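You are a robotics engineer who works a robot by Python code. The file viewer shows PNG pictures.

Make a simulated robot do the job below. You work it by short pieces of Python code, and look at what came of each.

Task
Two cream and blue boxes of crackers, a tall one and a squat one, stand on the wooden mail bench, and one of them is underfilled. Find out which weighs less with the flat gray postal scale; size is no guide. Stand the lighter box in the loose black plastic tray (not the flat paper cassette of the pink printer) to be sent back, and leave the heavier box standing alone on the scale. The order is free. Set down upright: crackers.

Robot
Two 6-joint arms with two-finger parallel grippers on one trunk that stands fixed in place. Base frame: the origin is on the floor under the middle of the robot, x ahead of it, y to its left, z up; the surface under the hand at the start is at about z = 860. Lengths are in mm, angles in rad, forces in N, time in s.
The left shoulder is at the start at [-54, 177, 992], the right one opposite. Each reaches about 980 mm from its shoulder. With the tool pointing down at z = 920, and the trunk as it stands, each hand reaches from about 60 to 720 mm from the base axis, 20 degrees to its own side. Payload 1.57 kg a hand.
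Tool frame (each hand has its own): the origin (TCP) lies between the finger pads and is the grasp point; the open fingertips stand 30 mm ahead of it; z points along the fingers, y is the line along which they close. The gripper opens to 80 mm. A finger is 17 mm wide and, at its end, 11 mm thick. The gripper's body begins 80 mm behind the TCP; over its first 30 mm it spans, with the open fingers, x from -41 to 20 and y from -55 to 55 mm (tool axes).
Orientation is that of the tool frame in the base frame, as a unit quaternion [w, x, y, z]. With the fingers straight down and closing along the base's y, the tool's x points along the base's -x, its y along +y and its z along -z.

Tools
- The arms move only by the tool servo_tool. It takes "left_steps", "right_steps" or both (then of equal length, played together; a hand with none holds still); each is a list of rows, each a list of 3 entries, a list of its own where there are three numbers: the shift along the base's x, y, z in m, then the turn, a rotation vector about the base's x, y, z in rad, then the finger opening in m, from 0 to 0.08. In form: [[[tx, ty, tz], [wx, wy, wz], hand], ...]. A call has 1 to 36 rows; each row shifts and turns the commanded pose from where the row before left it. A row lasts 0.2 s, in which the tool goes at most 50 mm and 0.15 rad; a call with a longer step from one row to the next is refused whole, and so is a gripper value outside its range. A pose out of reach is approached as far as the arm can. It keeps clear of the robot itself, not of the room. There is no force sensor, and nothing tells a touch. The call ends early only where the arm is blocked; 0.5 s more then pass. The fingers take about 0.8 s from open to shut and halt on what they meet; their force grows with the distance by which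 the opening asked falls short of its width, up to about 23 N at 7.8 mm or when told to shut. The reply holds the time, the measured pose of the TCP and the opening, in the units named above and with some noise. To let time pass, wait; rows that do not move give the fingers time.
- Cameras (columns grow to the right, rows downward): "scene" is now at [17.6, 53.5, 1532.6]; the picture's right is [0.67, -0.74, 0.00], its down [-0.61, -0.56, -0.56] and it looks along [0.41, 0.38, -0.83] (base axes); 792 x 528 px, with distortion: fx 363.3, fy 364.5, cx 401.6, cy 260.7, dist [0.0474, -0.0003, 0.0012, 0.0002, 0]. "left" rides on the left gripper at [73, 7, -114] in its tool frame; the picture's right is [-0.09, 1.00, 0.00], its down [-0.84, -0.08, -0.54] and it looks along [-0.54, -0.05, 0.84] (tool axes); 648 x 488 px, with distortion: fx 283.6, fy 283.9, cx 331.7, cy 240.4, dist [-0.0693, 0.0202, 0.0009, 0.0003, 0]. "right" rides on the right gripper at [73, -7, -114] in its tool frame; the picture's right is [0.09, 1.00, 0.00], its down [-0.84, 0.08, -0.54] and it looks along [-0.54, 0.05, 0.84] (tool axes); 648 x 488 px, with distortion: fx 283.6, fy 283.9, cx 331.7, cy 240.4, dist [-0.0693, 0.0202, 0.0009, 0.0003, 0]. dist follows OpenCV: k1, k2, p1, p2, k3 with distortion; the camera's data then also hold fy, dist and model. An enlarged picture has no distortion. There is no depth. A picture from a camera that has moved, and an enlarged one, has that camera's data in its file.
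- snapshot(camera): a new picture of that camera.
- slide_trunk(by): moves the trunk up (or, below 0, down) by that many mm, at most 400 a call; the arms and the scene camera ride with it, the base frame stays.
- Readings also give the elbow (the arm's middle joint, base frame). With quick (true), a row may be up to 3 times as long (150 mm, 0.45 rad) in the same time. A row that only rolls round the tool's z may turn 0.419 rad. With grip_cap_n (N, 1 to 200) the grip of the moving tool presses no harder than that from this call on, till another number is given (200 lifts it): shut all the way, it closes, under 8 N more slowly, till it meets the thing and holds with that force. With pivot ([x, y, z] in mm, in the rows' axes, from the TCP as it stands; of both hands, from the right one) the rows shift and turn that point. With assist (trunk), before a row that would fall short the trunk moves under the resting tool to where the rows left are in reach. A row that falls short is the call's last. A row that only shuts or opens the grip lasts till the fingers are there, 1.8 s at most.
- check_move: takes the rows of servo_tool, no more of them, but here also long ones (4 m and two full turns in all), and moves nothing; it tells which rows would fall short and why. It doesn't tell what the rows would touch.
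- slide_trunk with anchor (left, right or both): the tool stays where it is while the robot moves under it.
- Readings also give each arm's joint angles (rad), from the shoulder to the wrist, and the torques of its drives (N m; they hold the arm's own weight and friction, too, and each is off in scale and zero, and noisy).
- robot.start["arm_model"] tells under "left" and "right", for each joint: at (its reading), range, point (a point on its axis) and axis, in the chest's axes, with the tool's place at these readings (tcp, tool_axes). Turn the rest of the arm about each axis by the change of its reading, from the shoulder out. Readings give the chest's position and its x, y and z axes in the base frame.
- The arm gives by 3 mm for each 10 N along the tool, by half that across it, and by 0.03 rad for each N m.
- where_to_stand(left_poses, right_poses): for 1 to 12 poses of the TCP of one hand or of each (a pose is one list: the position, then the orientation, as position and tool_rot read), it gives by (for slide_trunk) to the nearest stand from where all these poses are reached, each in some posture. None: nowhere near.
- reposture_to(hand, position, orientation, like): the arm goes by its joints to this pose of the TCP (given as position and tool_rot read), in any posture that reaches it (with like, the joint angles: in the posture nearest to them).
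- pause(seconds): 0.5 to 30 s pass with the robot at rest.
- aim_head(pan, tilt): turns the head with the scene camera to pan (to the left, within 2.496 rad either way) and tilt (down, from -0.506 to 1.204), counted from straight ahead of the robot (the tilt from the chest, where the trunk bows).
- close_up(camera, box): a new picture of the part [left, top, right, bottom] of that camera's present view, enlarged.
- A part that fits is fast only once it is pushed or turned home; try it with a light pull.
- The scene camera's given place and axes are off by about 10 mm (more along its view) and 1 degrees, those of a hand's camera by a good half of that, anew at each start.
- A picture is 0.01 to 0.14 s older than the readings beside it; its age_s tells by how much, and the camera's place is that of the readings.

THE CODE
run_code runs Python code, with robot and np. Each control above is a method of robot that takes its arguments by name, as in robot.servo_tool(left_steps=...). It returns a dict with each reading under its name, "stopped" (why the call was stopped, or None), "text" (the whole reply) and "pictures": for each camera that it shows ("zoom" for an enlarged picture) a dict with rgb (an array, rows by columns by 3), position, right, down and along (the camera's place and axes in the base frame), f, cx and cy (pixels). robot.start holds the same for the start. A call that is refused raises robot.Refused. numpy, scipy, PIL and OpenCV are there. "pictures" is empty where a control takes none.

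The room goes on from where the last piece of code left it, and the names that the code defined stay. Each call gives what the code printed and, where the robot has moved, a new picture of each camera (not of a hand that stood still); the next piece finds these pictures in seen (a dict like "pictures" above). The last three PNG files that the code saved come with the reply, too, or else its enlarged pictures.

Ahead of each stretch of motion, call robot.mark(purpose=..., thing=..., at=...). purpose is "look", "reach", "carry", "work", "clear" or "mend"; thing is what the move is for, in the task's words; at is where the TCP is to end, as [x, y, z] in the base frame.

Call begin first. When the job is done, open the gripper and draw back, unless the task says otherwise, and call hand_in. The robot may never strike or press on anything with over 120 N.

Request:
begin()

```text
The code runs in /workdir/runs/start0.
clock: 0.0
left_position: [283.4, 343.4, 1101.3]
left_tool_rot: [0.0, -0.001, 1.0, 0.0]
left_gripper_width: 79.8
left_joint angles: [0.527, -0.243, 0.0, 1.449, 0.072, 1.449, -0.532]
left_joint torques: [-0.05, -5.99, -0.22, -7.14, -0.06, -0.08, 0.13]
left_elbow: [-78.4, 137.1, 1331.6]
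right_position: [475.7, 48.9, 1098.7]
right_tool_rot: [0.0, 0.0, 1.0, 0.0]
right_gripper_width: 79.7
right_joint angles: [-0.44, 0.363, 0.0, 1.319, -0.061, 1.442, 0.445]
right_joint torques: [-0.67, -21.14, 0.27, -9.39, 0.18, 0.06, -0.08]
right_elbow: [101.9, -124.6, 1290.4]
trunk travel left (down, up): [-275.0, 53.0]
chest position: [-82.9, 1.0, 997.2]
chest axes: [[0.9899, 0.0, -0.1418], [0.0, 1.0, 0.0], [0.1418, 0.0, 0.9899]]
head pan, tilt: [0.738, 0.979]
at 0 s; pictures: scene, right, left
```

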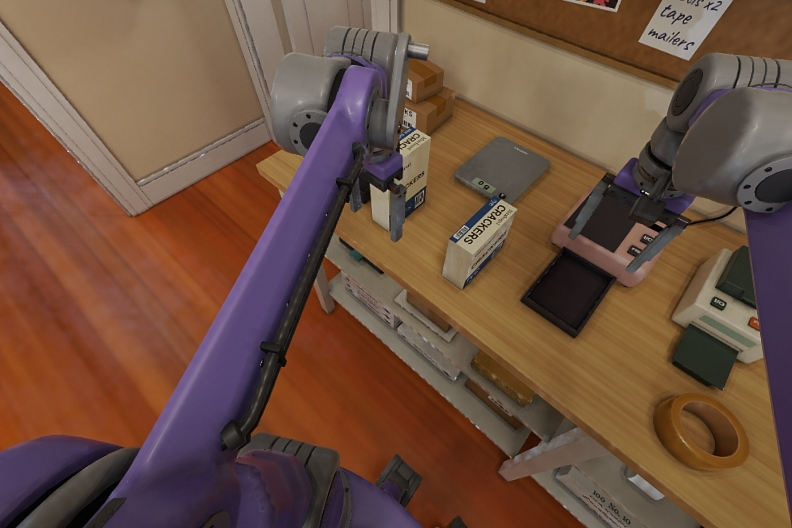

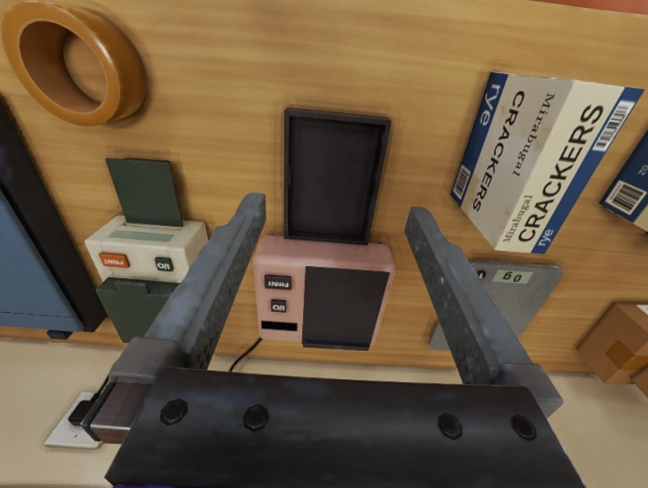

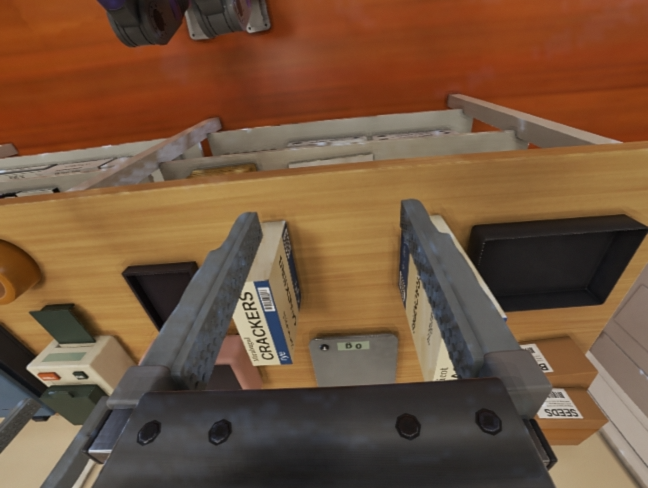

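```python
import cv2, json
from PIL import Image
S=robot.start
print(S.keys())
for k,v in S['pictures'].items():
    print(k,{a:(b if a!='rgb' else b.shape) for a,b in v.items()})
print(json.dumps(S['arm_model'],default=str)[:3000])
r=robot.close_up(camera='scene',box=[340,100,580,300])
z1=r['pictures']['zoom']; print({a:(b if a!='rgb' else b.shape) for a,b in z1.items()})
r=robot.close_up(camera='left',box=[380,180,648,400])
z2=r['pictures']['zoom']
r=robot.close_up(camera='right',box=[420,50,648,360])
z3=r['pictures']['zoom']
```

```text
dict_keys(['stopped', 'text', 'clock', 'left_position', 'left_tool_rot', 'left_gripper_width', 'left_joint angles', 'left_joint torques', 'left_elbow', 'right_position', 'right_tool_rot', 'right_gripper_width', 'right_joint angles', 'right_joint torques', 'right_elbow', 'trunk travel left (down, up)', 'chest position', 'chest axes', 'head pan, tilt', 'pictures', 'arm_model'])
scene {'position': array([  17.6,   53.5, 1532.6]), 'right': array([ 0.6732, -0.7395,  0.    ]), 'down': array([-0.6134, -0.5584, -0.5584]), 'along': array([ 0.413 ,  0.3759, -0.8296]), 'f': 363.3, 'cx': 401.6, 'cy': 260.7, 'fy': 364.5, 'dist': array([ 0.0474, -0.0003,  0.0012,  0.0002,  0.    ]), 'model': 'radial', 'age_s': 0.029, 'rgb': (528, 792, 3)}
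right {'position': array([ 404.9,   43.1, 1214.4]), 'right': array([-9.400e-02,  9.956e-01, -6.000e-04]), 'down': array([0.8364, 0.0793, 0.5422]), 'along': array([ 0.5399,  0.0504, -0.8402]), 'f': 283.6, 'cx': 331.7, 'cy': 240.4, 'fy': 283.9, 'dist': array([-0.0693,  0.0202,  0.0009,  0.0003,  0.    ]), 'model': 'radial', 'age_s': 0.031, 'rgb': (488, 648, 3)}
left {'position': array([ 210.4,  351.5, 1214.4]), 'right': array([9.200e-02, 9.957e-01, 5.000e-04]), 'down': array([ 0.8374, -0.0776,  0.541 ]), 'along': array([ 0.5388, -0.0493, -0.841 ]), 'f': 283.6, 'cx': 331.7, 'cy': 240.4, 'fy': 283.9, 'dist': array([-0.0693,  0.0202,  0.0009,  0.0003,  0.    ]), 'model': 'radial', 'age_s': 0.027, 'rgb': (488, 648, 3)}
{"left": {"at": [0.52709, -0.2419, 0.0, 1.44775, 0.07191, 1.44793, -0.53163], "range": [[-2.25147, 2.25147], [-0.90757, 1.46608], [0.0, 0.0], [0.48869, 2.9147], [-2.86234, 2.86234], [-2.00713, 2.00713], [-3.00197, 3.00197]], "point": [[30.0, 176.6, -161.9], [30.0, 176.6, 0.0], [8.7, 164.1, 100.0], [-41.1, 135.2, 333.2], [230.7, 293.4, 372.1], [317.1, 343.7, 372.1], [326.3, 343.7, 307.7]], "axis": [[0.0, 0.0, 1.0], [0.0, 0.0, 0.0], [0.0, 0.0, 0.0], [0.0, 0.0, 0.0], [-0.8643, -0.5031, 0.0], [-0.5018, 0.862, -0.0719], [-0.1419, 0.0, 0.9899]], "slides": [false, false, false, false, false, false, false], "tcp": [348.3, 343.7, 154.3], "tool_axes": [[-0.9899, 0.0, -0.1419], [0.0, 1.0, 0.0], [0.1419, 0.0, -0.9899]]}, "right": {"at": [-0.44035, 0.36355, 0.0, 1.31982, -0.06126, 1.44164, 0.44436], "range": [[-2.25147, 2.25147], [-0.90757, 1.46608], [0.0, 0.0], [0.48869, 2.9147], [-2.86234, 2.86234], [-2.00713, 2.00713], [-3.00197, 3.00197]], "point": [[30.0, -176.6, -161.9], [30.0, -176.6, 0.0], [63.1, -161.0, 96.2], [140.4, -124.6, 320.8], [418.0, 6.2, 399.5], [508.5, 48.9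, 399.5], [517.7, 48.9, 335.1]], "axis": [[0.0, 0.0, -1.0], [0.0, 0.0, 0.0], [0.0, 0.0, 0.0], [0.0, 0.0, 0.0], [0.9046, 0.4262, 0.0], [-0.4254, 0.9029, -0.0612], [0.1424, 0.0, -0.9898]], "slides": [false, false, false, false, false, false, false], "tcp": [539.8, 48.9, 181.7], "tool_axes": [[-0.9898, 0.0, -0.1424], [0.0, 1.0, 0.0], [0.1424, 0.0, -0.9898]]}}
{'position': array([  17.6,   53.5, 1532.6]), 'right': array([ 0.6732, -0.7395,  0.    ]), 'down': array([-0.6134, -0.5584, -0.5584]), 'along': array([ 0.413 ,  0.3759, -0.8296]), 'f': 961.3, 'cx': 244.0, 'cy': 420.2, 'age_s': 0.029, 'rgb': (524, 792, 3)}
at 0 s; pictures: 002_zoom.png, 003_zoom.png, 004_zoom.png
```

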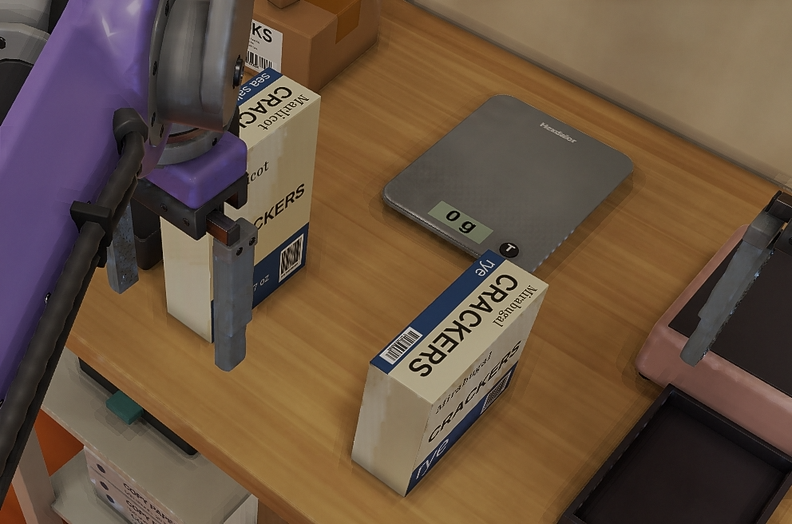

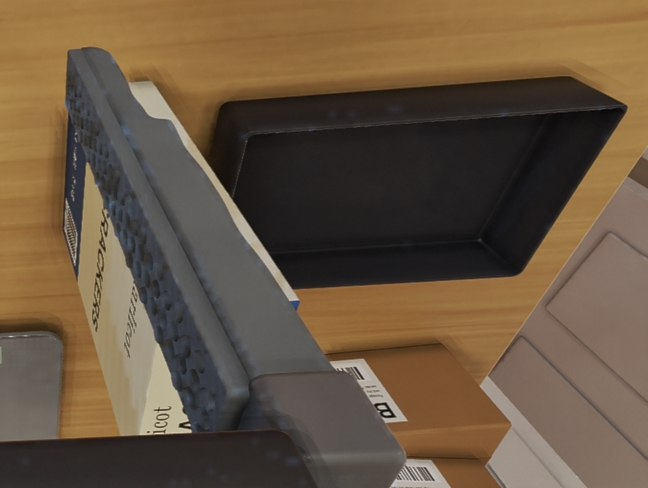

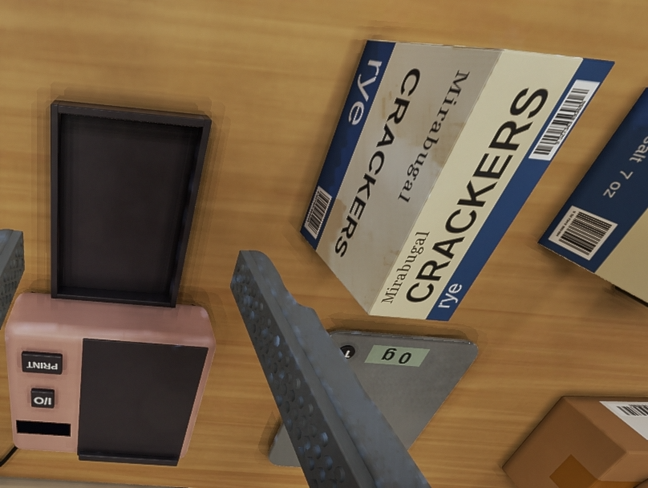

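```python
def Kof(p): return np.array([[p['f'],0,p['cx']],[0,p.get('fy',p['f']),p['cy']],[0,0,1.]])
def Rof(p): return np.array([p['right'],p['down'],p['along']],float)
def ray(p,uv):
    d=p.get('dist',None)
    n=cv2.undistortPointsIter(np.array([[uv]],float),Kof(p),np.array(d,float) if d is not None else np.zeros(5),None,None,(3,100,1e-9))[0,0]
    v=Rof(p).T@np.array([n[0],n[1],1.]); return np.array(p['position'],float),v/np.linalg.norm(v)
def onz(p,uv,z):
    o,v=ray(p,uv); return o+v*(z-o[2])/v[2]
def proj(p,P):
    P=np.atleast_2d(np.array(P,float)); c=(P-p['position'])@Rof(p).T
    d=p.get('dist',None)
    return cv2.projectPoints(c,np.zeros(3),np.zeros(3),Kof(p),np.array(d,float) if d is not None else np.zeros(5))[0][:,0]
def tri(*obs):
    A=np.zeros((3,3));b=np.zeros(3);rs=[]
    for p,uv in obs:
        o,v=ray(p,uv);M=np.eye(3)-np.outer(v,v);A+=M;b+=M@o;rs.append((o,M))
    X=np.linalg.solve(A,b); return X.round(1),[round(float(np.linalg.norm(M@(X-o))),1) for o,M in rs]
np.set_printoptions(suppress=True,precision=1,linewidth=150)
P0=S['pictures']
print('squat top near-right',tri((z1,(431,404)),(z3,(502,49))))
print('squat top near-left',tri((z1,(370,361)),(z3,(614,61))))
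print('squat top far-left',tri((z1,(489,250)),(z3,(449,320))))
print('squat top far-right',tri((z1,(549,285)),(z3,(368,315))))
print('squat bot near-right',tri((z1,(405,496)),(z3,(367,40))))
print('tall bot far-right',tri((z1,(305,267)),(z3,(538,241))))
print('cassette', tri((z1,(670,384)),(z3,(176,305))))
r=robot.close_up(camera='left',box=[200,200,420,400])
z4=r['pictures']['zoom']
r=robot.close_up(camera='scene',box=[350,110,470,250])
z5=r['pictures']['zoom']
r=robot.close_up(camera='scene',box=[430,120,560,300])
z6=r['pictures']['zoom']
```

```text
squat top near-right (array([394. , 219.5, 980.9]), [4.2, 4.2])
squat top near-left (array([393.6, 273.3, 983.5]), [4.1, 4.1])
squat top far-left (array([541.7, 270.3, 986.3]), [4.5, 4.5])
squat top far-right (array([544.1, 216.9, 984.2]), [4.8, 4.8])
squat bot near-right (array([393.3, 219.8, 849.1]), [3.8, 3.8])
tall bot far-right (array([530.3, 440.5, 853.7]), [4.8, 4.8])
cassette (array([626.5, 114.2, 866. ]), [4.3, 4.3])
at 0 s; pictures: 005_zoom.png, 006_zoom.png, 007_zoom.png
```

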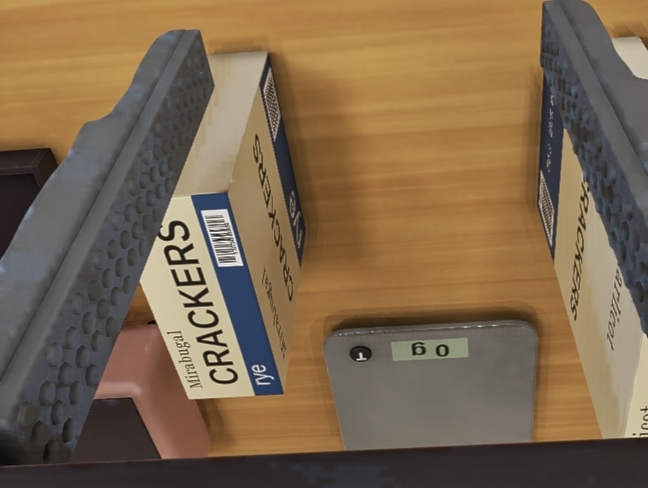

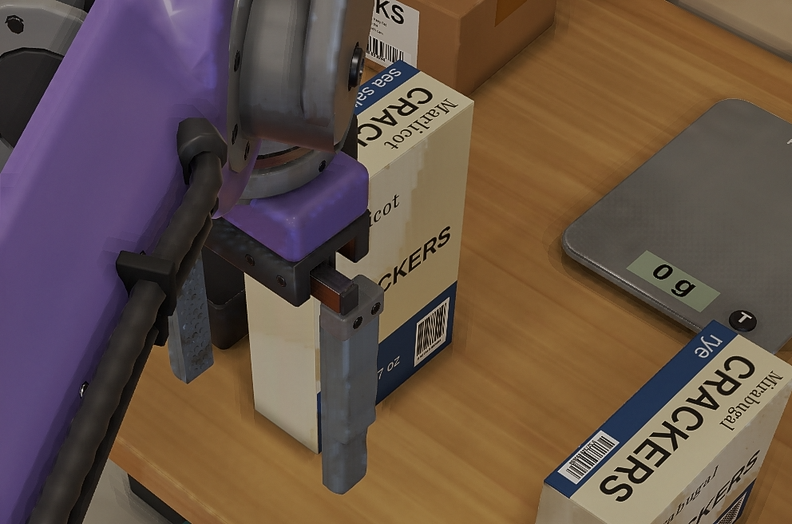

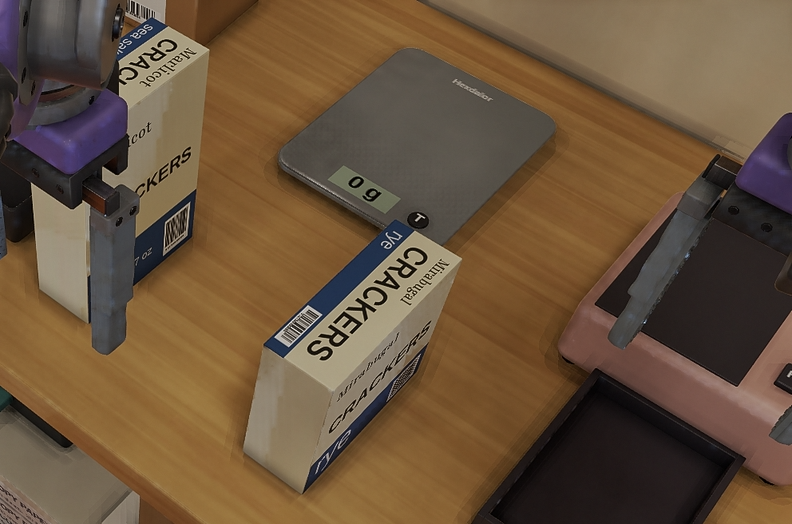

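```python
from scipy.optimize import least_squares
from scipy.spatial.transform import Rotation as Rot
def corr(p,c):
    q=dict(p); R=Rot.from_rotvec(c[3:6]).as_matrix()
    q['position']=np.array(p['position'])+c[:3]
    for k in('right','down','along'): q[k]=R@np.array(p[k])
    return q
def corner(b,name,zb):
    x,y,yaw,L,W,H=b
    l=np.array([(-.5 if name[1]=='N' else .5)*L,(.5 if name[2]=='L' else -.5)*W])
    c,s=np.cos(yaw),np.sin(yaw)
    return np.array([x+c*l[0]-s*l[1],y+s*l[0]+c*l[1],zb+(H if name[0]=='T' else 0)])
Z={'z1':(z1,0),'z5':(z5,0),'z6':(z6,0),'z2':(z2,1),'z4':(z4,1),'z3':(z3,2)}
obsS=[('TNR','z6',(334,390)),('TNR','z3',(502,49)),('TNL','z6',(264,344)),('TNL','z3',(614,61)),('TNL','z4',(228,192)),
('TFL','z6',(396,220)),('TFL','z3',(449,320)),('TFL','z4',(282,394)),('TFR','z6',(462,258)),('TFR','z3',(368,315)),('TFR','z4',(189,398)),
('BNR','z6',(303,493)),('BNR','z3',(367,40)),('BNL','z6',(244,453)),('BNL','z4',(268,52)),('BFR','z3',(300,232)),('BFL','z4',(305,243))]
obsT=[('BFR','z5',(452,341)),('BFR','z3',(538,241)),('TFR','z5',(474,101)),('TFL','z5',(400,60)),('TNL','z2',(299,304)),('BNL','z5',(255,408)),('BNL','z2',(153,82)),('BNR','z5',(318,455))]
pts=[[('z6',(418,220)),('z4',(360,354))],
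[('z6',(343,165)),('z4',(469,357)),('z3',(419,367))],
[('z6',(400,197)),('z4',(392,361)),('z3',(365,363))],
[('z6',(385,214)),('z4',(391,341)),('z3',(372,345))],
[('z6',(328,181)),('z4',(468,337)),('z3',(429,349))],
[('z6',(596,368)),('z3',(176,305))],
[('z6',(746,459)),('z3',(52,298))]]
X0=[tri(*[(Z[n][0],uv) for n,uv in o])[0] for o in pts]
def unpack(v): return v[:18].reshape(3,6),v[18:24],v[24:30],v[30],v[31:].reshape(-1,3)
def res(v):
    C,bs,bt,zb,X=unpack(v); cz={k:corr(p,C[i]) for k,(p,i) in Z.items()}
    r=[]
    for b,ob in((bs,obsS),(bt,obsT)):
        for n,k,uv in ob: r+=list((proj(cz[k],corner(b,n,zb))[0]-uv)/1.5)
    for x,o in zip(X,pts):
        for k,uv in o: r+=list((proj(cz[k],x)[0]-uv)/1.5)
    r+=list(C[0,:3]/7)+list(C[0,3:]/.011)
    for i in(1,2): r+=list(C[i,:3]/3.5)+list(C[i,3:]/.006)
    r.append((zb-860)/5)
    return np.array(r)
v0=np.r_[np.zeros(18),[468,245,0,150,54,130],[470,470,0,130,60,200],858,np.ravel(X0)]
sol=least_squares(res,v0,x_scale='jac')
C,bs,bt,zb,X=unpack(sol.x)
np.set_printoptions(precision=3)
print(C,bs,bt,zb,X,sep='\n'); print(sol.fun.round(1))
cz={k:corr(p,C[i]) for k,(p,i) in Z.items()}
```

```text
[[ 7.68   5.053 -4.495 -0.003 -0.009 -0.005]
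 [-2.941  2.33   1.318 -0.005 -0.001  0.005]
 [ 1.021 -3.593 -0.93  -0.    -0.005 -0.004]]
[474.    241.711   0.001 150.746  54.493 125.916]
[472.139 461.548  -0.007 129.557  54.414 188.785]
861.5001832301512
[[668.811 297.76  875.441]
 [682.761 384.721 873.381]
 [680.518 323.169 875.685]
 [659.325 323.542 871.958]
 [658.687 383.99  872.401]
 [621.092 110.117 884.213]
 [632.229  -9.011 871.292]]
[-0.5  1.1 -0.  -0.7 -0.1  0.5 -0.6 -0.5 -0.3 -0.  -0.  -0.9 -0.7  0.5  0.7  0.4  0.7 -0.1  0.2 -0.3 -0.3  0.8  0.3 -0.4  0.9  0.1  0.  -2.5 -0.2
  1.3  0.2  1.8 -0.4 -5.   0.5  0.6  0.3  0.8 -0.1  0.4 -0.3 -0.4  0.8 -0.6  0.2  0.6 -1.3  1.2 -0.4 -0.4 -0.   0.2  0.1  0.2 -0.1  0.1  0.1  0.3
 -0.2 -0.3  0.4  0.9  0.6  0.7  0.2 -0.4  0.2  0.2  0.2  0.2  0.1 -0.2 -0.5 -0.3 -0.2  0.2 -0.4 -0.2  0.1  0.3  0.3  0.2 -0.2 -0.1 -0.3  0.1  1.1
  0.7 -0.6 -0.2 -0.8 -0.4 -0.8  0.7  0.4 -0.9 -0.2  0.9  0.3 -1.  -0.3 -0.1 -0.9 -0.6  0.3]
at 0 s; pictures: none, as the robot has not moved
```

```python
np.set_printoptions(precision=1)
for uv in [(277,160),(408,44),(560,122),(470,215)]: print('scale',onz(cz['z6'],uv,874))
for uv in [(325,330),(537,322),(345,448),(533,440)]: print('scale l',onz(cz['z4'],uv,874))
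for uv in [(478,340),(268,462)]: print('scale r',onz(cz['z3'],uv,874))
print('tray outer bottom near', onz(cz['z2'],(222,101),861), onz(cz['z2'],(572,76),861))
for h in (890,900,905,910):
    print(h,'rim',[onz(cz['z2'],uv,h) for uv in [(247,133),(628,106),(520,275),(296,287)]])
print('floor',[onz(cz['z2'],uv,864) for uv in [(480,239),(272,252),(550,117)]])
print('parcels',[onz(cz['z2'],uv,861) for uv in [(442,343),(330,352)]])
r=robot.close_up(camera='left',box=[455,195,648,340]); z7=r['pictures']['zoom']
r=robot.close_up(camera='scene',box=[240,40,480,240]); z8=r['pictures']['zoom']
```

```text
scale [647.9 431.1 874. ]
scale [863.2 436.  874. ]
scale [862.7 270.8 874. ]
scale [705.5 269.  874. ]
scale l [638.8 273.3 874. ]
scale l [642.7 437.3 874. ]
scale l [804.1 270.1 874. ]
scale l [804.6 440.3 874. ]
scale r [641.9 427.4 874. ]
scale r [857.2 268.7 874. ]
tray outer bottom near [425.5 539.3 861. ] [425.6 767.2 861. ]
890 rim [array([433.4, 544.8, 890. ]), array([432.8, 779. , 890. ]), array([582.9, 779.6, 890. ]), array([582.4, 612.5, 890. ])]
900 rim [array([426.4, 538.9, 900. ]), array([425.9, 765.9, 900. ]), array([571.4, 766.5, 900. ]), array([570.9, 604.5, 900. ])]
905 rim [array([423., 536., 905.]), array([422.4, 759.4, 905. ]), array([565.6, 760. , 905. ]), array([565.1, 600.6, 905. ])]
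910 rim [array([419.5, 533. , 910. ]), array([419. , 752.9, 910. ]), array([559.9, 753.5, 910. ]), array([559.3, 596.6, 910. ])]
floor [array([568.6, 764. , 864. ]), array([569.5, 603.8, 864. ]), array([455.5, 764.6, 864. ])]
parcels [array([701.5, 786.6, 861. ]), array([706.5, 688.6, 861. ])]
at 0 s; pictures: 008_zoom.png, 009_zoom.png
```

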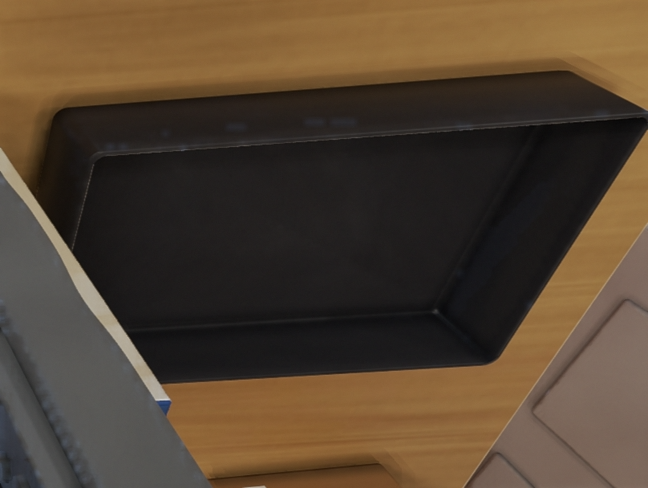

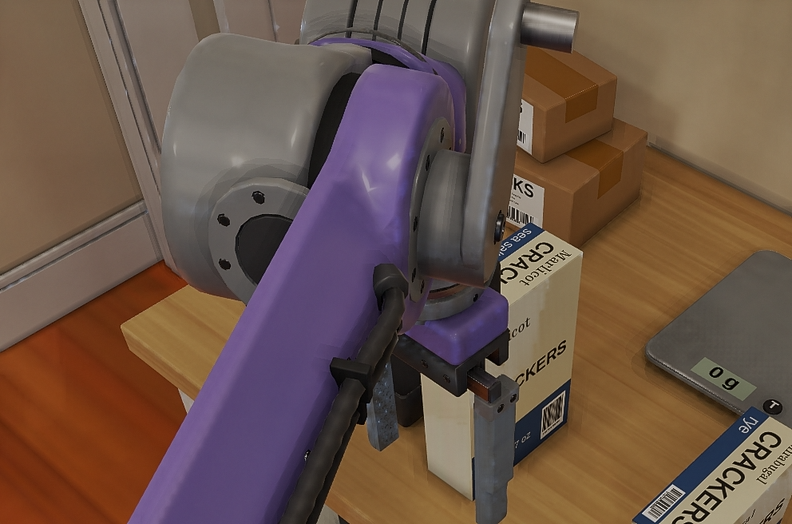

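```python
def Rtool(pitch,yaw=0):
    t=np.radians(pitch)
    R=np.array([[-np.cos(t),0,-np.sin(t)],[0,1,0],[np.sin(t),0,-np.cos(t)]]).T
    return Rot.from_euler('z',yaw,degrees=True)*Rot.from_matrix(R)
def quat(R): q=R.as_quat(); return [float(q[3]),float(q[0]),float(q[1]),float(q[2])]
def fromq(q): return Rot.from_quat([q[1],q[2],q[3],q[0]])
def longrows(p0,R0,wps):
    rows=[];p=np.array(p0,float);R=R0
    for q,Rq,w in wps:
        rows.append([((np.array(q)-p)/1000).tolist(),(Rq*R.inv()).as_rotvec().tolist(),w]);p=np.array(q,float);R=Rq
    return rows
p0=S['left_position'];R0=fromq(S['left_tool_rot'])
for th in (0,15,25,35,45):
    R=Rtool(th);R9=Rtool(th,90)
    wps=[((440,461,1110),R,.08),((462,461,1015),R,.08),((470,461,1060),R,.08),((760,353,1060),R,.08),((760,353,1028),R,.08),((760,353,965),R,.08),((498,643,1090),R9,.08),((498,643,955),R9,.08),((464,242,1100),R,.08),((464,242,955),R,.08)]
    r=robot.check_move(left_steps=longrows(p0,R0,wps))
    print(th,r['text'])
    print(robot.where_to_stand(left_poses=[list(map(float,q))+quat(Rq) for q,Rq,w in wps])['text'])
```

```text
0 left hand would fall short: row 4, 5, 6, 7, 8 (row 4: the arm is stretched; short by 181.0 mm and 0.0 rad; another posture of the arm reaches the last pose; with assist the robot looks for a place from which the rows are in reach)
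by: None
15 left hand would fall short: row 4, 5, 6, 7 (row 4: the arm is stretched; short by 106.0 mm and 0.0 rad; another posture of the arm reaches the last pose; with assist the robot looks for a place from which the rows are in reach)
by: None
25 left hand would fall short: row 4, 5, 6 (row 4: the arm is stretched; short by 56.0 mm and 0.0 rad; another posture of the arm reaches the last pose; with assist the robot looks for a place from which the rows are in reach)
by: None
35 left hand would fall short: row 4 (row 4: the arm is stretched; short by 7.0 mm and 0.0 rad; another posture of the arm reaches the last pose; with assist the robot looks for a place from which the rows are in reach)
by: None
45 every row is in reach
by: 0.0
at 0 s; pictures: scene
```

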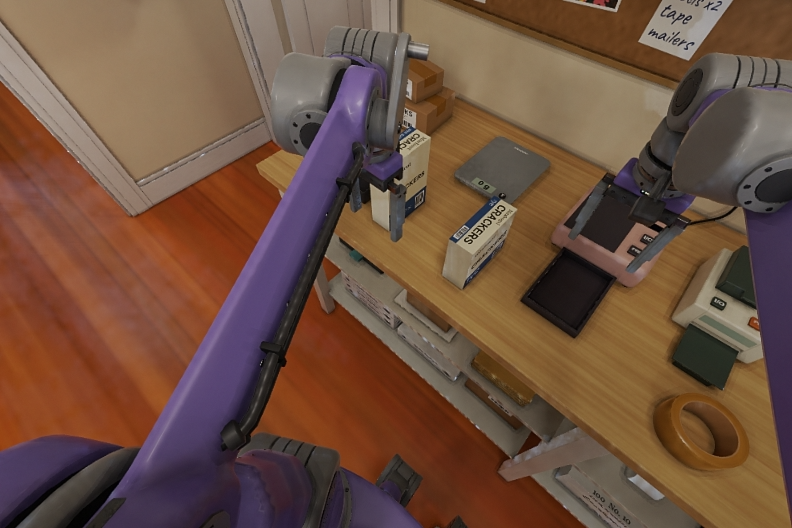

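```python
from scipy.spatial.transform import Slerp
from scipy.ndimage import gaussian_filter1d
cur={'p':np.array(S['left_position'],float),'R':fromq(S['left_tool_rot']),'w':0.08}
def plan(wps,vmax=42,amax=16,blend=12,vend=None):
    # wps: (position, rotation, opening); smooth path, eased at both ends
    P=[cur['p']]+[np.array(w[0],float) for w in wps]; Rs=[cur['R']]+[w[1] for w in wps]; W=[cur['w']]+[w[2] for w in wps]
    s=[0]
    for i in range(1,len(P)):
        s.append(s[-1]+max(np.linalg.norm(P[i]-P[i-1]),(Rs[i]*Rs[i-1].inv()).magnitude()*320,1e-3))
    L=s[-1]; ss=np.linspace(0,L,int(L)+2)
    rv=np.array([(R*Rs[0].inv()).as_rotvec() for R in Rs])
    D=np.c_[np.array(P),rv]; D=np.stack([np.interp(ss,s,D[:,k]) for k in range(6)],1)
    if len(wps)>1 and blend>0:
        n=min(len(D)-1,int(4*blend)); E=np.r_[2*D[0]-D[n:0:-1],D,2*D[-1]-D[-2:-n-2:-1]]
        D2=gaussian_filter1d(E,blend,axis=0,mode='nearest')[n:-n]; D2[0]=D[0];D2[-1]=D[-1];D=D2
    N=1
    while True:
        v=np.array([min(vmax,amax*(i+.7),(vend or amax)*(N-1-i+.5)) for i in range(N)])
        if v.sum()>=L: break
        N+=1
    sk=np.cumsum(v)/v.sum()*L
    out=[]
    for x in sk:
        d=np.array([np.interp(x,ss,D[:,k]) for k in range(6)])
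        out.append((d[:3],Rot.from_rotvec(d[3:])*Rs[0],float(np.interp(x,s,W))))
    return out
def show(r):
    R=fromq(r['left_tool_rot'])
    print('t',r['clock'],'stop',r['stopped'],'pos',r['left_position'],'cmd',cur['p'],'rot err deg',np.degrees((R*cur['R'].inv()).as_rotvec()).round(2),'w',r['left_gripper_width'])
    print('  q',r['left_joint angles'],'tau',r['left_joint torques'],'chest',r['chest position'])
def run(path,**kw):
    rows=longrows(cur['p'],cur['R'],path)
    r=robot.servo_tool(left_steps=rows,**kw)
    cur.update(p=np.array(path[-1][0],float),R=path[-1][1],w=path[-1][2]); show(r); return r
def chk(path):
    print(len(path),robot.check_move(left_steps=longrows(cur['p'],cur['R'],path))['text'].split('\n')[0])
R45=Rtool(45)
path=plan([((345,445,1112),Rtool(35),.08),((387,461.5,1090),R45,.08)])
chk(path)
robot.mark(purpose='reach',thing='tall box of crackers',at=[462,461.5,1015])
r=run(path)
```

```text
9 every row is in reach
t 2.2 stop None pos [387.5, 461.0, 1089.0] cmd [ 387.   461.5 1090. ] rot err deg [ 0.1 -0.  -0.2] w 79.8
  q [0.855, -0.103, 0.0, 1.735, 0.791, 1.021, -1.096] tau [0.32, -7.9, -0.3, -7.21, 0.48, -0.68, 0.1] chest [-82.9, 1.0, 997.1]
at 2 s; pictures: scene, left
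```

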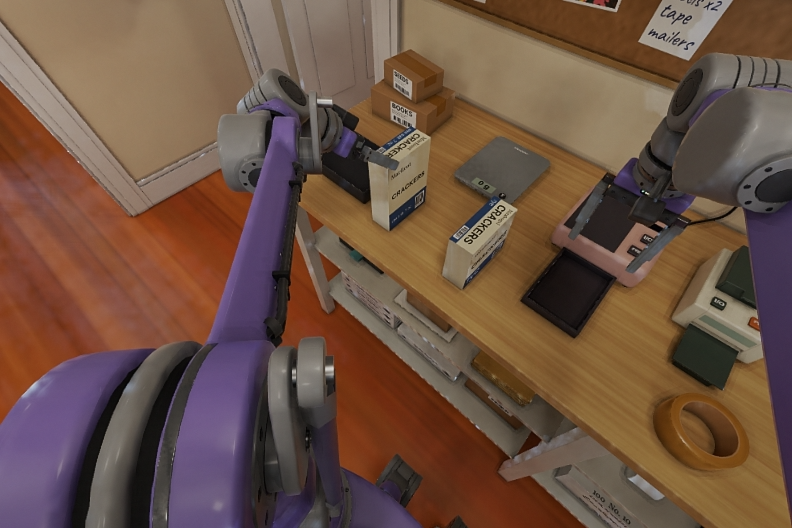

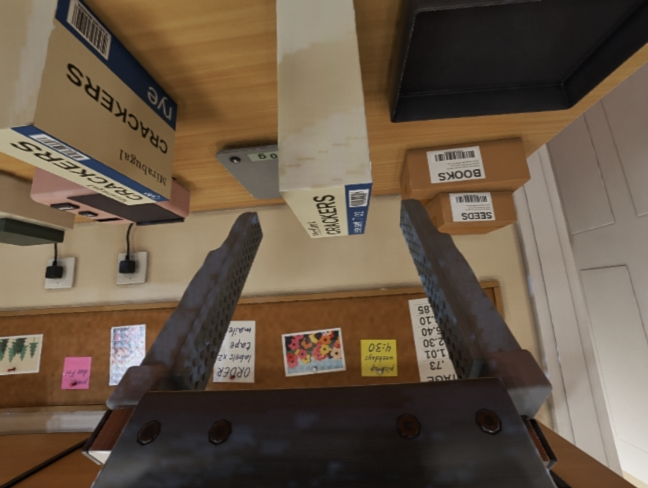

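```python
L1=seen['left']; L1c=corr(L1,np.r_[C[1,:3]*0,0,0,0])
for n in ['TNL','TNR','TFL','TFR','BNL','BNR']: print(n,corner(bt,n,zb),proj(L1,corner(bt,n,zb)))
for uv in [(279,191),(372,181),(310,238),(365,234)]: print(onz(L1,uv,1050.3))
print('fingertips',proj(L1,[cur['p']+R45.apply([0,s*40,30]) for s in(-1,1)]))
print('tray rim',onz(L1,(391,122),901),onz(L1,(570,107),901))
print('scale corner',onz(L1,(216,153),874))
print('parcel',onz(L1,(407,149),861),onz(L1,(521,137),861))
r=robot.close_up(camera='scene',box=[280,60,480,240]); z9=r['pictures']['zoom']
r=robot.close_up(camera='left',box=[220,130,440,270]); z10=r['pictures']['zoom']
```

```text
TNL [ 407.6  489.2 1050.3] [[375.3 178.8]]
TNR [ 407.2  434.8 1050.3] [[282.1 186.9]]
TFL [ 537.1  488.3 1050.3] [[364.1 232. ]]
TFR [ 536.7  433.9 1050.3] [[311.2 236.2]]
BNL [407.6 489.2 861.5] [[348.6 -49.7]]
BNR [407.2 434.8 861.5] [[277.6 -40.9]]
[ 412.7  431.6 1050.3]
[ 410.2  487.5 1050.3]
[ 544.5  431.5 1050.3]
[ 546.3  489.6 1050.3]
fingertips [[260.7 219.7]
 [400.3 207.9]]
tray rim [574.5 538.  901. ] [572.1 764.8 901. ]
scale corner [648.9 272.4 874. ]
parcel [719.  590.4 861. ] [707.7 789.3 861. ]
at 2 s; pictures: 024_zoom.png, 025_zoom.png
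```

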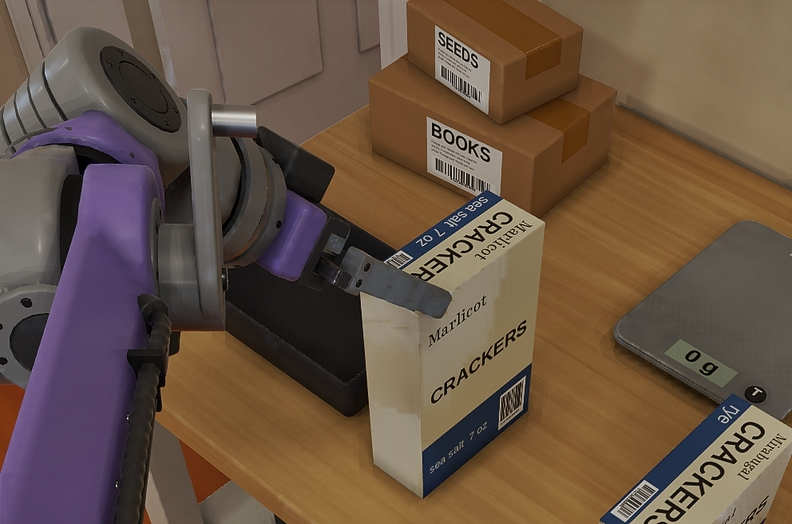

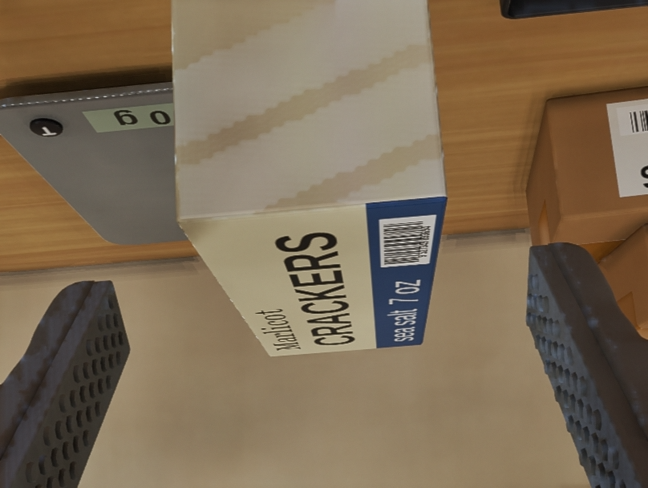

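```python
G_t=np.array([463,461,1015.])
path=plan([(G_t,R45,.08)],vmax=36,vend=11)
path+=[(G_t,R45,0.0)]
chk(path)
r=run(path)
```

```text
7 every row is in reach
t 4.8 stop None pos [463.3, 460.3, 1014.7] cmd [ 463.  461. 1015.] rot err deg [ 0.1 -0.  -0.2] w 53.9
  q [0.707, 0.124, 0.0, 1.941, 0.716, 0.918, -0.963] tau [0.37, -10.69, 0.04, -6.77, 0.33, -0.74, 0.12] chest [-82.9, 1.0, 997.1]
at 5 s; pictures: scene, left
```

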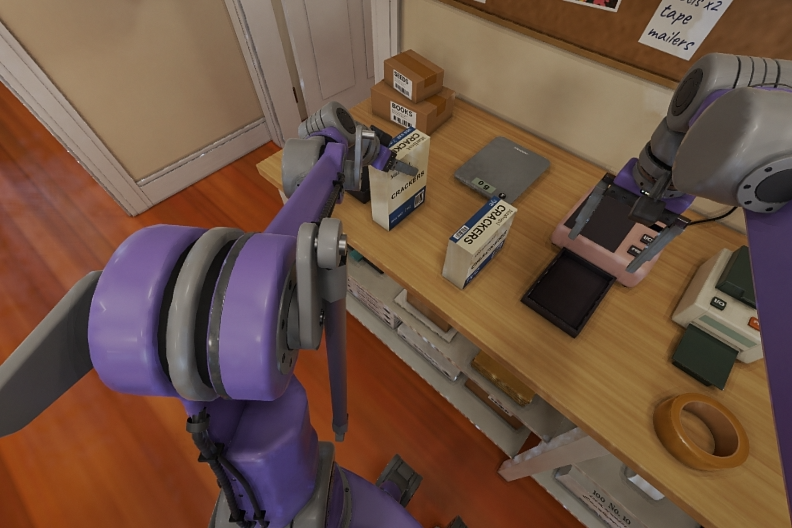

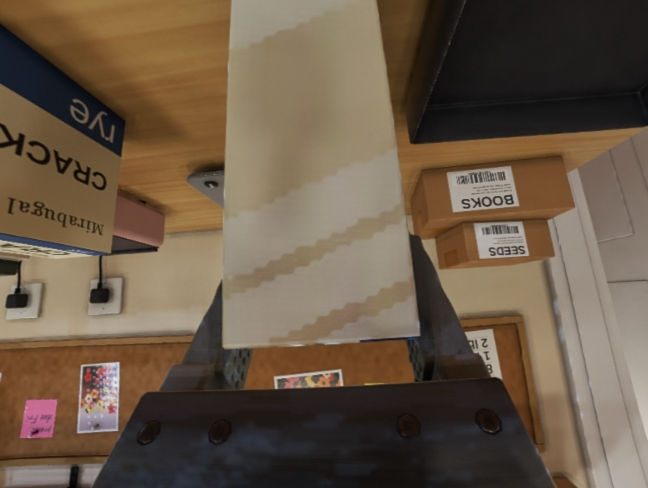

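```python
robot.mark(purpose='carry',thing='tall box of crackers',at=[758,353,1027])
path=plan([((468,461,1062),R45,0),((740,358,1062),R45,0),((758,353,1042),R45,0)],vend=12)
chk(path)
r=run(path)
r=robot.close_up(camera='scene',box=[430,70,590,230]); z11=r['pictures']['zoom']
```

```text
12 every row is in reach
t 7.6 stop None pos [757.8, 354.5, 1041.3] cmd [ 758.  353. 1042.] rot err deg [ 0.1 -0.  -0.2] w 53.9
  q [0.279, 0.738, 0.0, 1.442, 0.356, 0.693, -0.452] tau [0.58, -20.43, -0.37, -7.99, 0.21, -1.39, 0.11] chest [-82.7, 1.1, 997.2]
at 8 s; pictures: scene, left, 031_zoom.png
```

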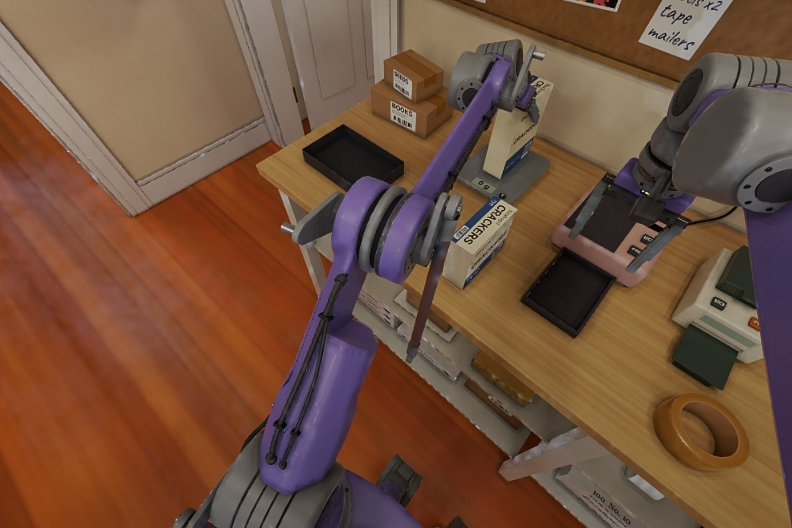

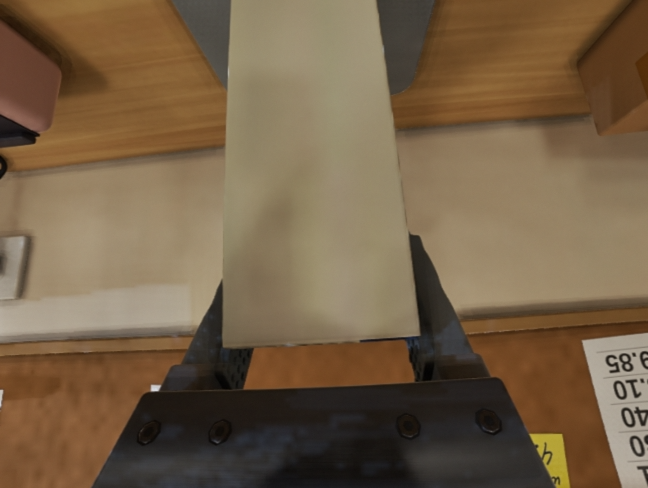

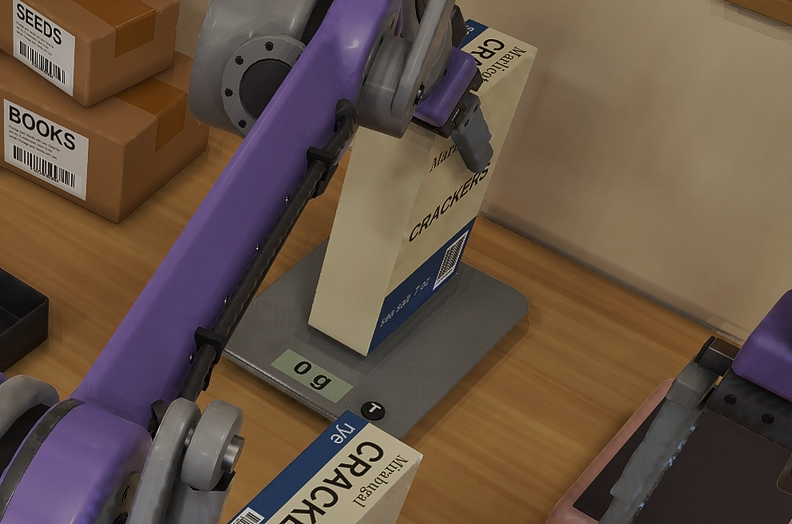

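```python
z10c=corr(z10,np.r_[C[1,:3]*0,0,0,0])
print(tri((cz['z6'],(418,220)),(cz['z4'],(360,354)),(z10c,(45,127))))
z11c=corr(z11,C[0])
bh=bt.copy(); bh[0]+=757.8-463.3; bh[1]=354.5
for n in['BNL','BNR','BFR','TFR']: print(n,proj(z11c,corner(bh,n,zb+26.6)))
path=[(np.array([758,353,z]),R45,0) for z in (1035,1030,1027.5)]
r=run(path)
r=robot.close_up(camera='scene',box=[450,130,560,220])
```

```text
(array([665.4, 297.1, 878.9]), [0.6, 1.4, 1.0])
BNL [[308.2 322.8]]
BNR [[367.1 356.4]]
BFR [[457.7 273.5]]
TFR [[540.1  48.5]]
t 8.5 stop None pos [757.2, 353.8, 1032.2] cmd [ 758.   353.  1027.5] rot err deg [ 0.2 -0.3 -0.2] w 53.9
  q [0.278, 0.738, 0.0, 1.475, 0.353, 0.689, -0.45] tau [0.1, -17.4, -0.3, -4.33, -0.46, 2.85, 0.22] chest [-83.9, -0.7, 997.0]
at 9 s; pictures: scene, left, 034_zoom.png
```

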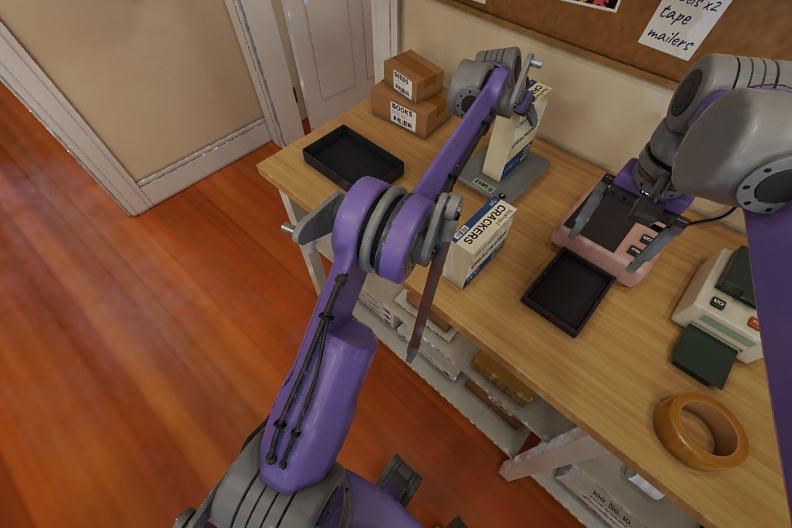

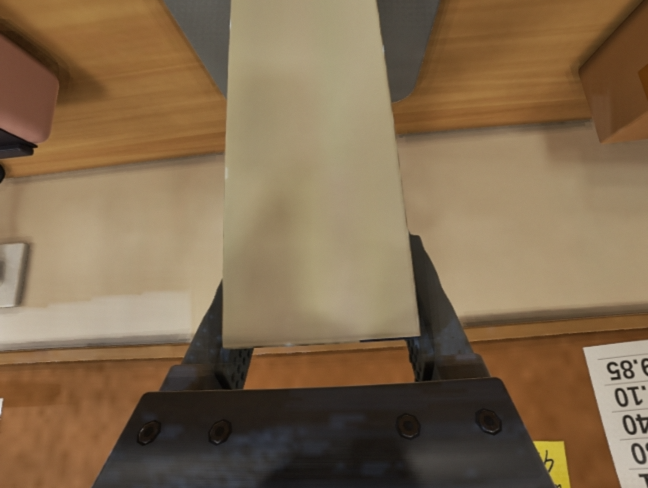

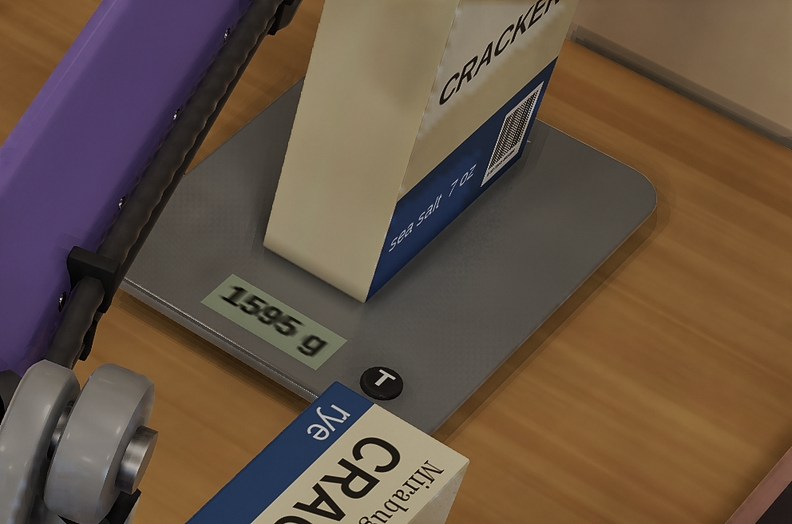

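```python
robot.mark(purpose='work',thing='tall box of crackers on the postal scale',at=[758,353,1032.5])
Pt=np.array([758,353.5,1032.5])
r=run([(Pt,R45,0),(Pt,R45,.08)])
r=robot.pause(seconds=1.0); show(r)
r=robot.close_up(camera='scene',box=[450,130,560,220])
```

```text
t 9.2 stop None pos [757.4, 352.8, 1033.0] cmd [ 758.   353.5 1032.5] rot err deg [ 0.3 -0.  -0. ] w 79.9
  q [0.278, 0.737, 0.0, 1.47, 0.351, 0.689, -0.45] tau [0.43, -19.89, -0.1, -7.34, 0.16, -0.87, 0.13] chest [-83.4, -0.4, 996.6]
t 10.2 stop None pos [757.4, 353.0, 1033.0] cmd [ 758.   353.5 1032.5] rot err deg [ 0.2 -0.2 -0.2] w 79.9
  q [0.278, 0.737, 0.0, 1.47, 0.351, 0.691, -0.45] tau [0.26, -19.7, -0.29, -7.41, 0.14, -0.98, 0.09] chest [-85.7, 0.2, 996.2]
at 10 s; pictures: scene, left, 038_zoom.png
```

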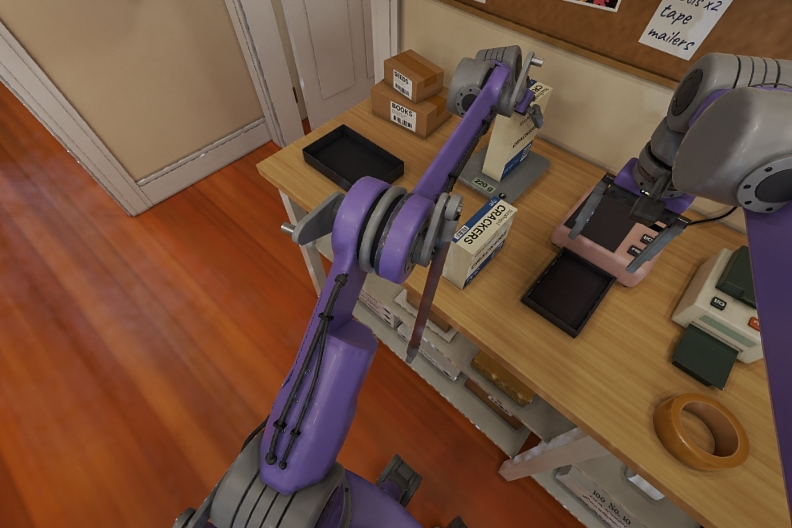

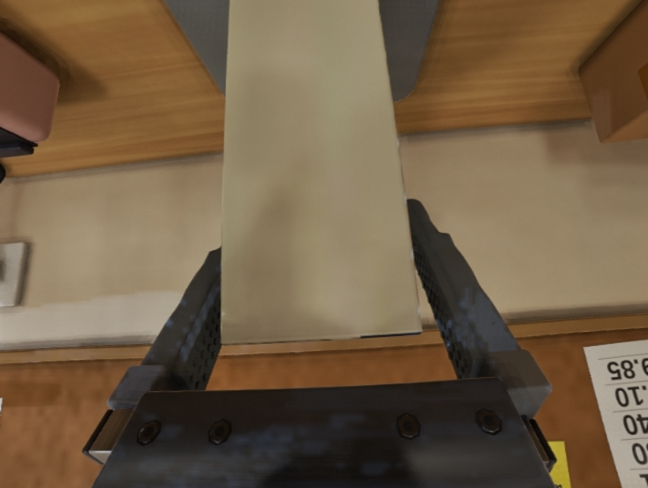

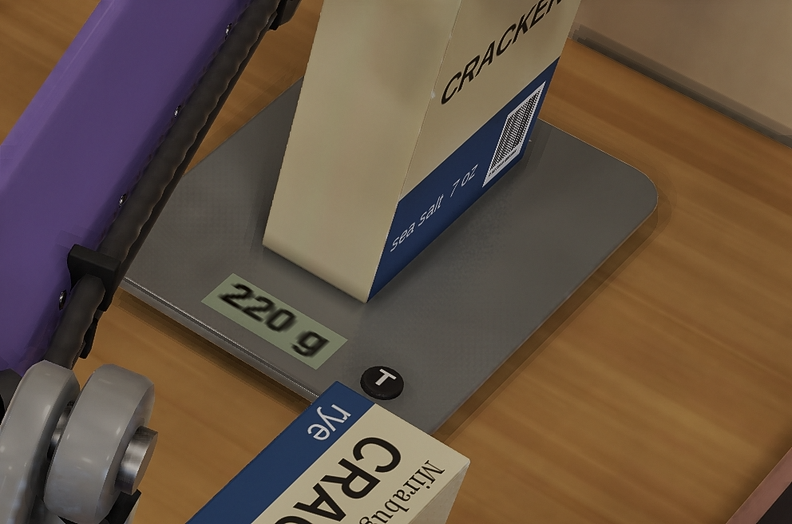

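```python
print('parcel corner',onz(z11c,(118,222),zb),onz(z11c,(207,148),zb))
sc=corr(seen['scene'],C[0])
print('tray rim',[onz(sc,uv,901) for uv in [(302,149),(343,124),(404,161)]])
r=robot.close_up(camera='scene',box=[460,165,510,205])
Image.fromarray(r['pictures']['zoom']['rgb']).save('tall_reading.png')
A_t=np.array([682,505,1015.5])
path=plan([((757,356,1060),R45,0),((690,497,1056),R45,0),((682,505,1040),R45,0),(A_t,R45,0)],vend=8,blend=9)
chk(path); print(np.array([p[0] for p in path]))
```

```text
parcel corner [723.7 590.4 861.5] [860.1 598.5 861.5]
tray rim [array([431.6, 767.6, 901. ]), array([575.7, 766.8, 901. ]), array([578.1, 541.9, 901. ])]
10 every row is in reach
[[ 757.6  354.4 1042. ]
 [ 754.1  362.2 1058.3]
 [ 739.1  393.6 1058.9]
 [ 723.6  426.3 1058. ]
 [ 708.1  459.  1057.1]
 [ 694.8  486.8 1055.9]
 [ 685.2  501.7 1044.9]
 [ 682.2  504.8 1029.2]
 [ 682.   505.  1018.9]
 [ 682.   505.  1015.5]]
at 10 s; pictures: scene, tall_reading.png
```

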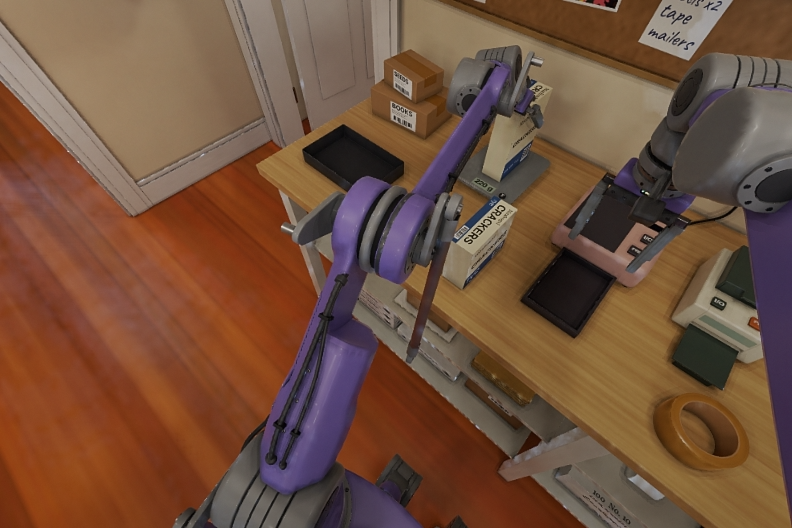

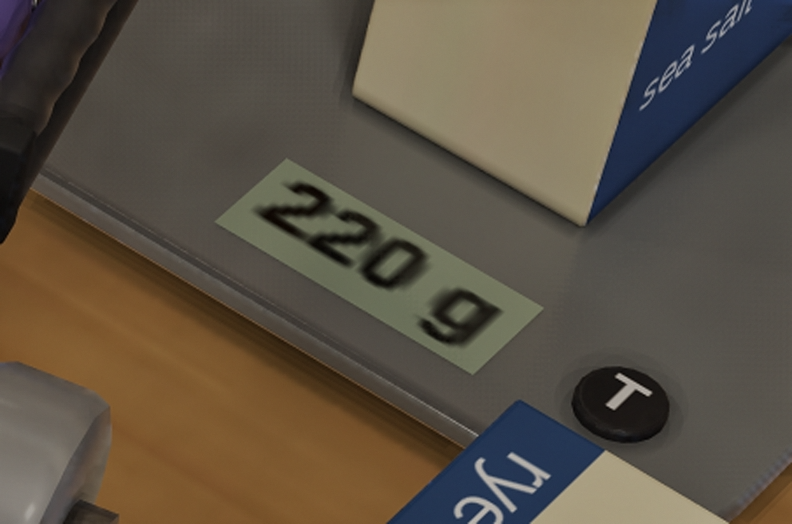

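```python
robot.pause(seconds=1.0)
r=robot.close_up(camera='scene',box=[460,165,510,205])
robot.mark(purpose='reach',thing='tall box of crackers',at=Pt.tolist())
r=run([(Pt,R45,0)])
assert 50<r['left_gripper_width']<58
robot.mark(purpose='carry',thing='tall box of crackers',at=A_t.tolist())
path=plan([((757,356,1060),R45,0),((690,497,1056),R45,0),((682,505,1040),R45,0),(A_t,R45,0)],vend=8,blend=9)
r=run(path)
r=robot.close_up(camera='scene',box=[380,70,560,220])
```

```text
t 12.3 stop None pos [757.4, 353.0, 1033.0] cmd [ 758.   353.5 1032.5] rot err deg [ 0.2 -0.  -0.2] w 53.9
  q [0.278, 0.737, 0.0, 1.47, 0.353, 0.691, -0.45] tau [0.37, -19.56, -0.2, -7.25, 0.1, -0.99, 0.11] chest [-85.7, 0.2, 996.2]
t 15.2 stop None pos [679.1, 500.7, 1025.3] cmd [ 682.   505.  1015.5] rot err deg [-0.4  0.1 -0. ] w 54.0
  q [0.541, 0.705, 0.0, 1.552, 0.606, 0.822, -0.784] tau [3.58, -13.05, -0.19, -1.33, -2.44, 1.44, -0.04] chest [-86.6, -2.4, 996.0]
at 15 s; pictures: scene, left, 044_zoom.png, 047_zoom.png
```

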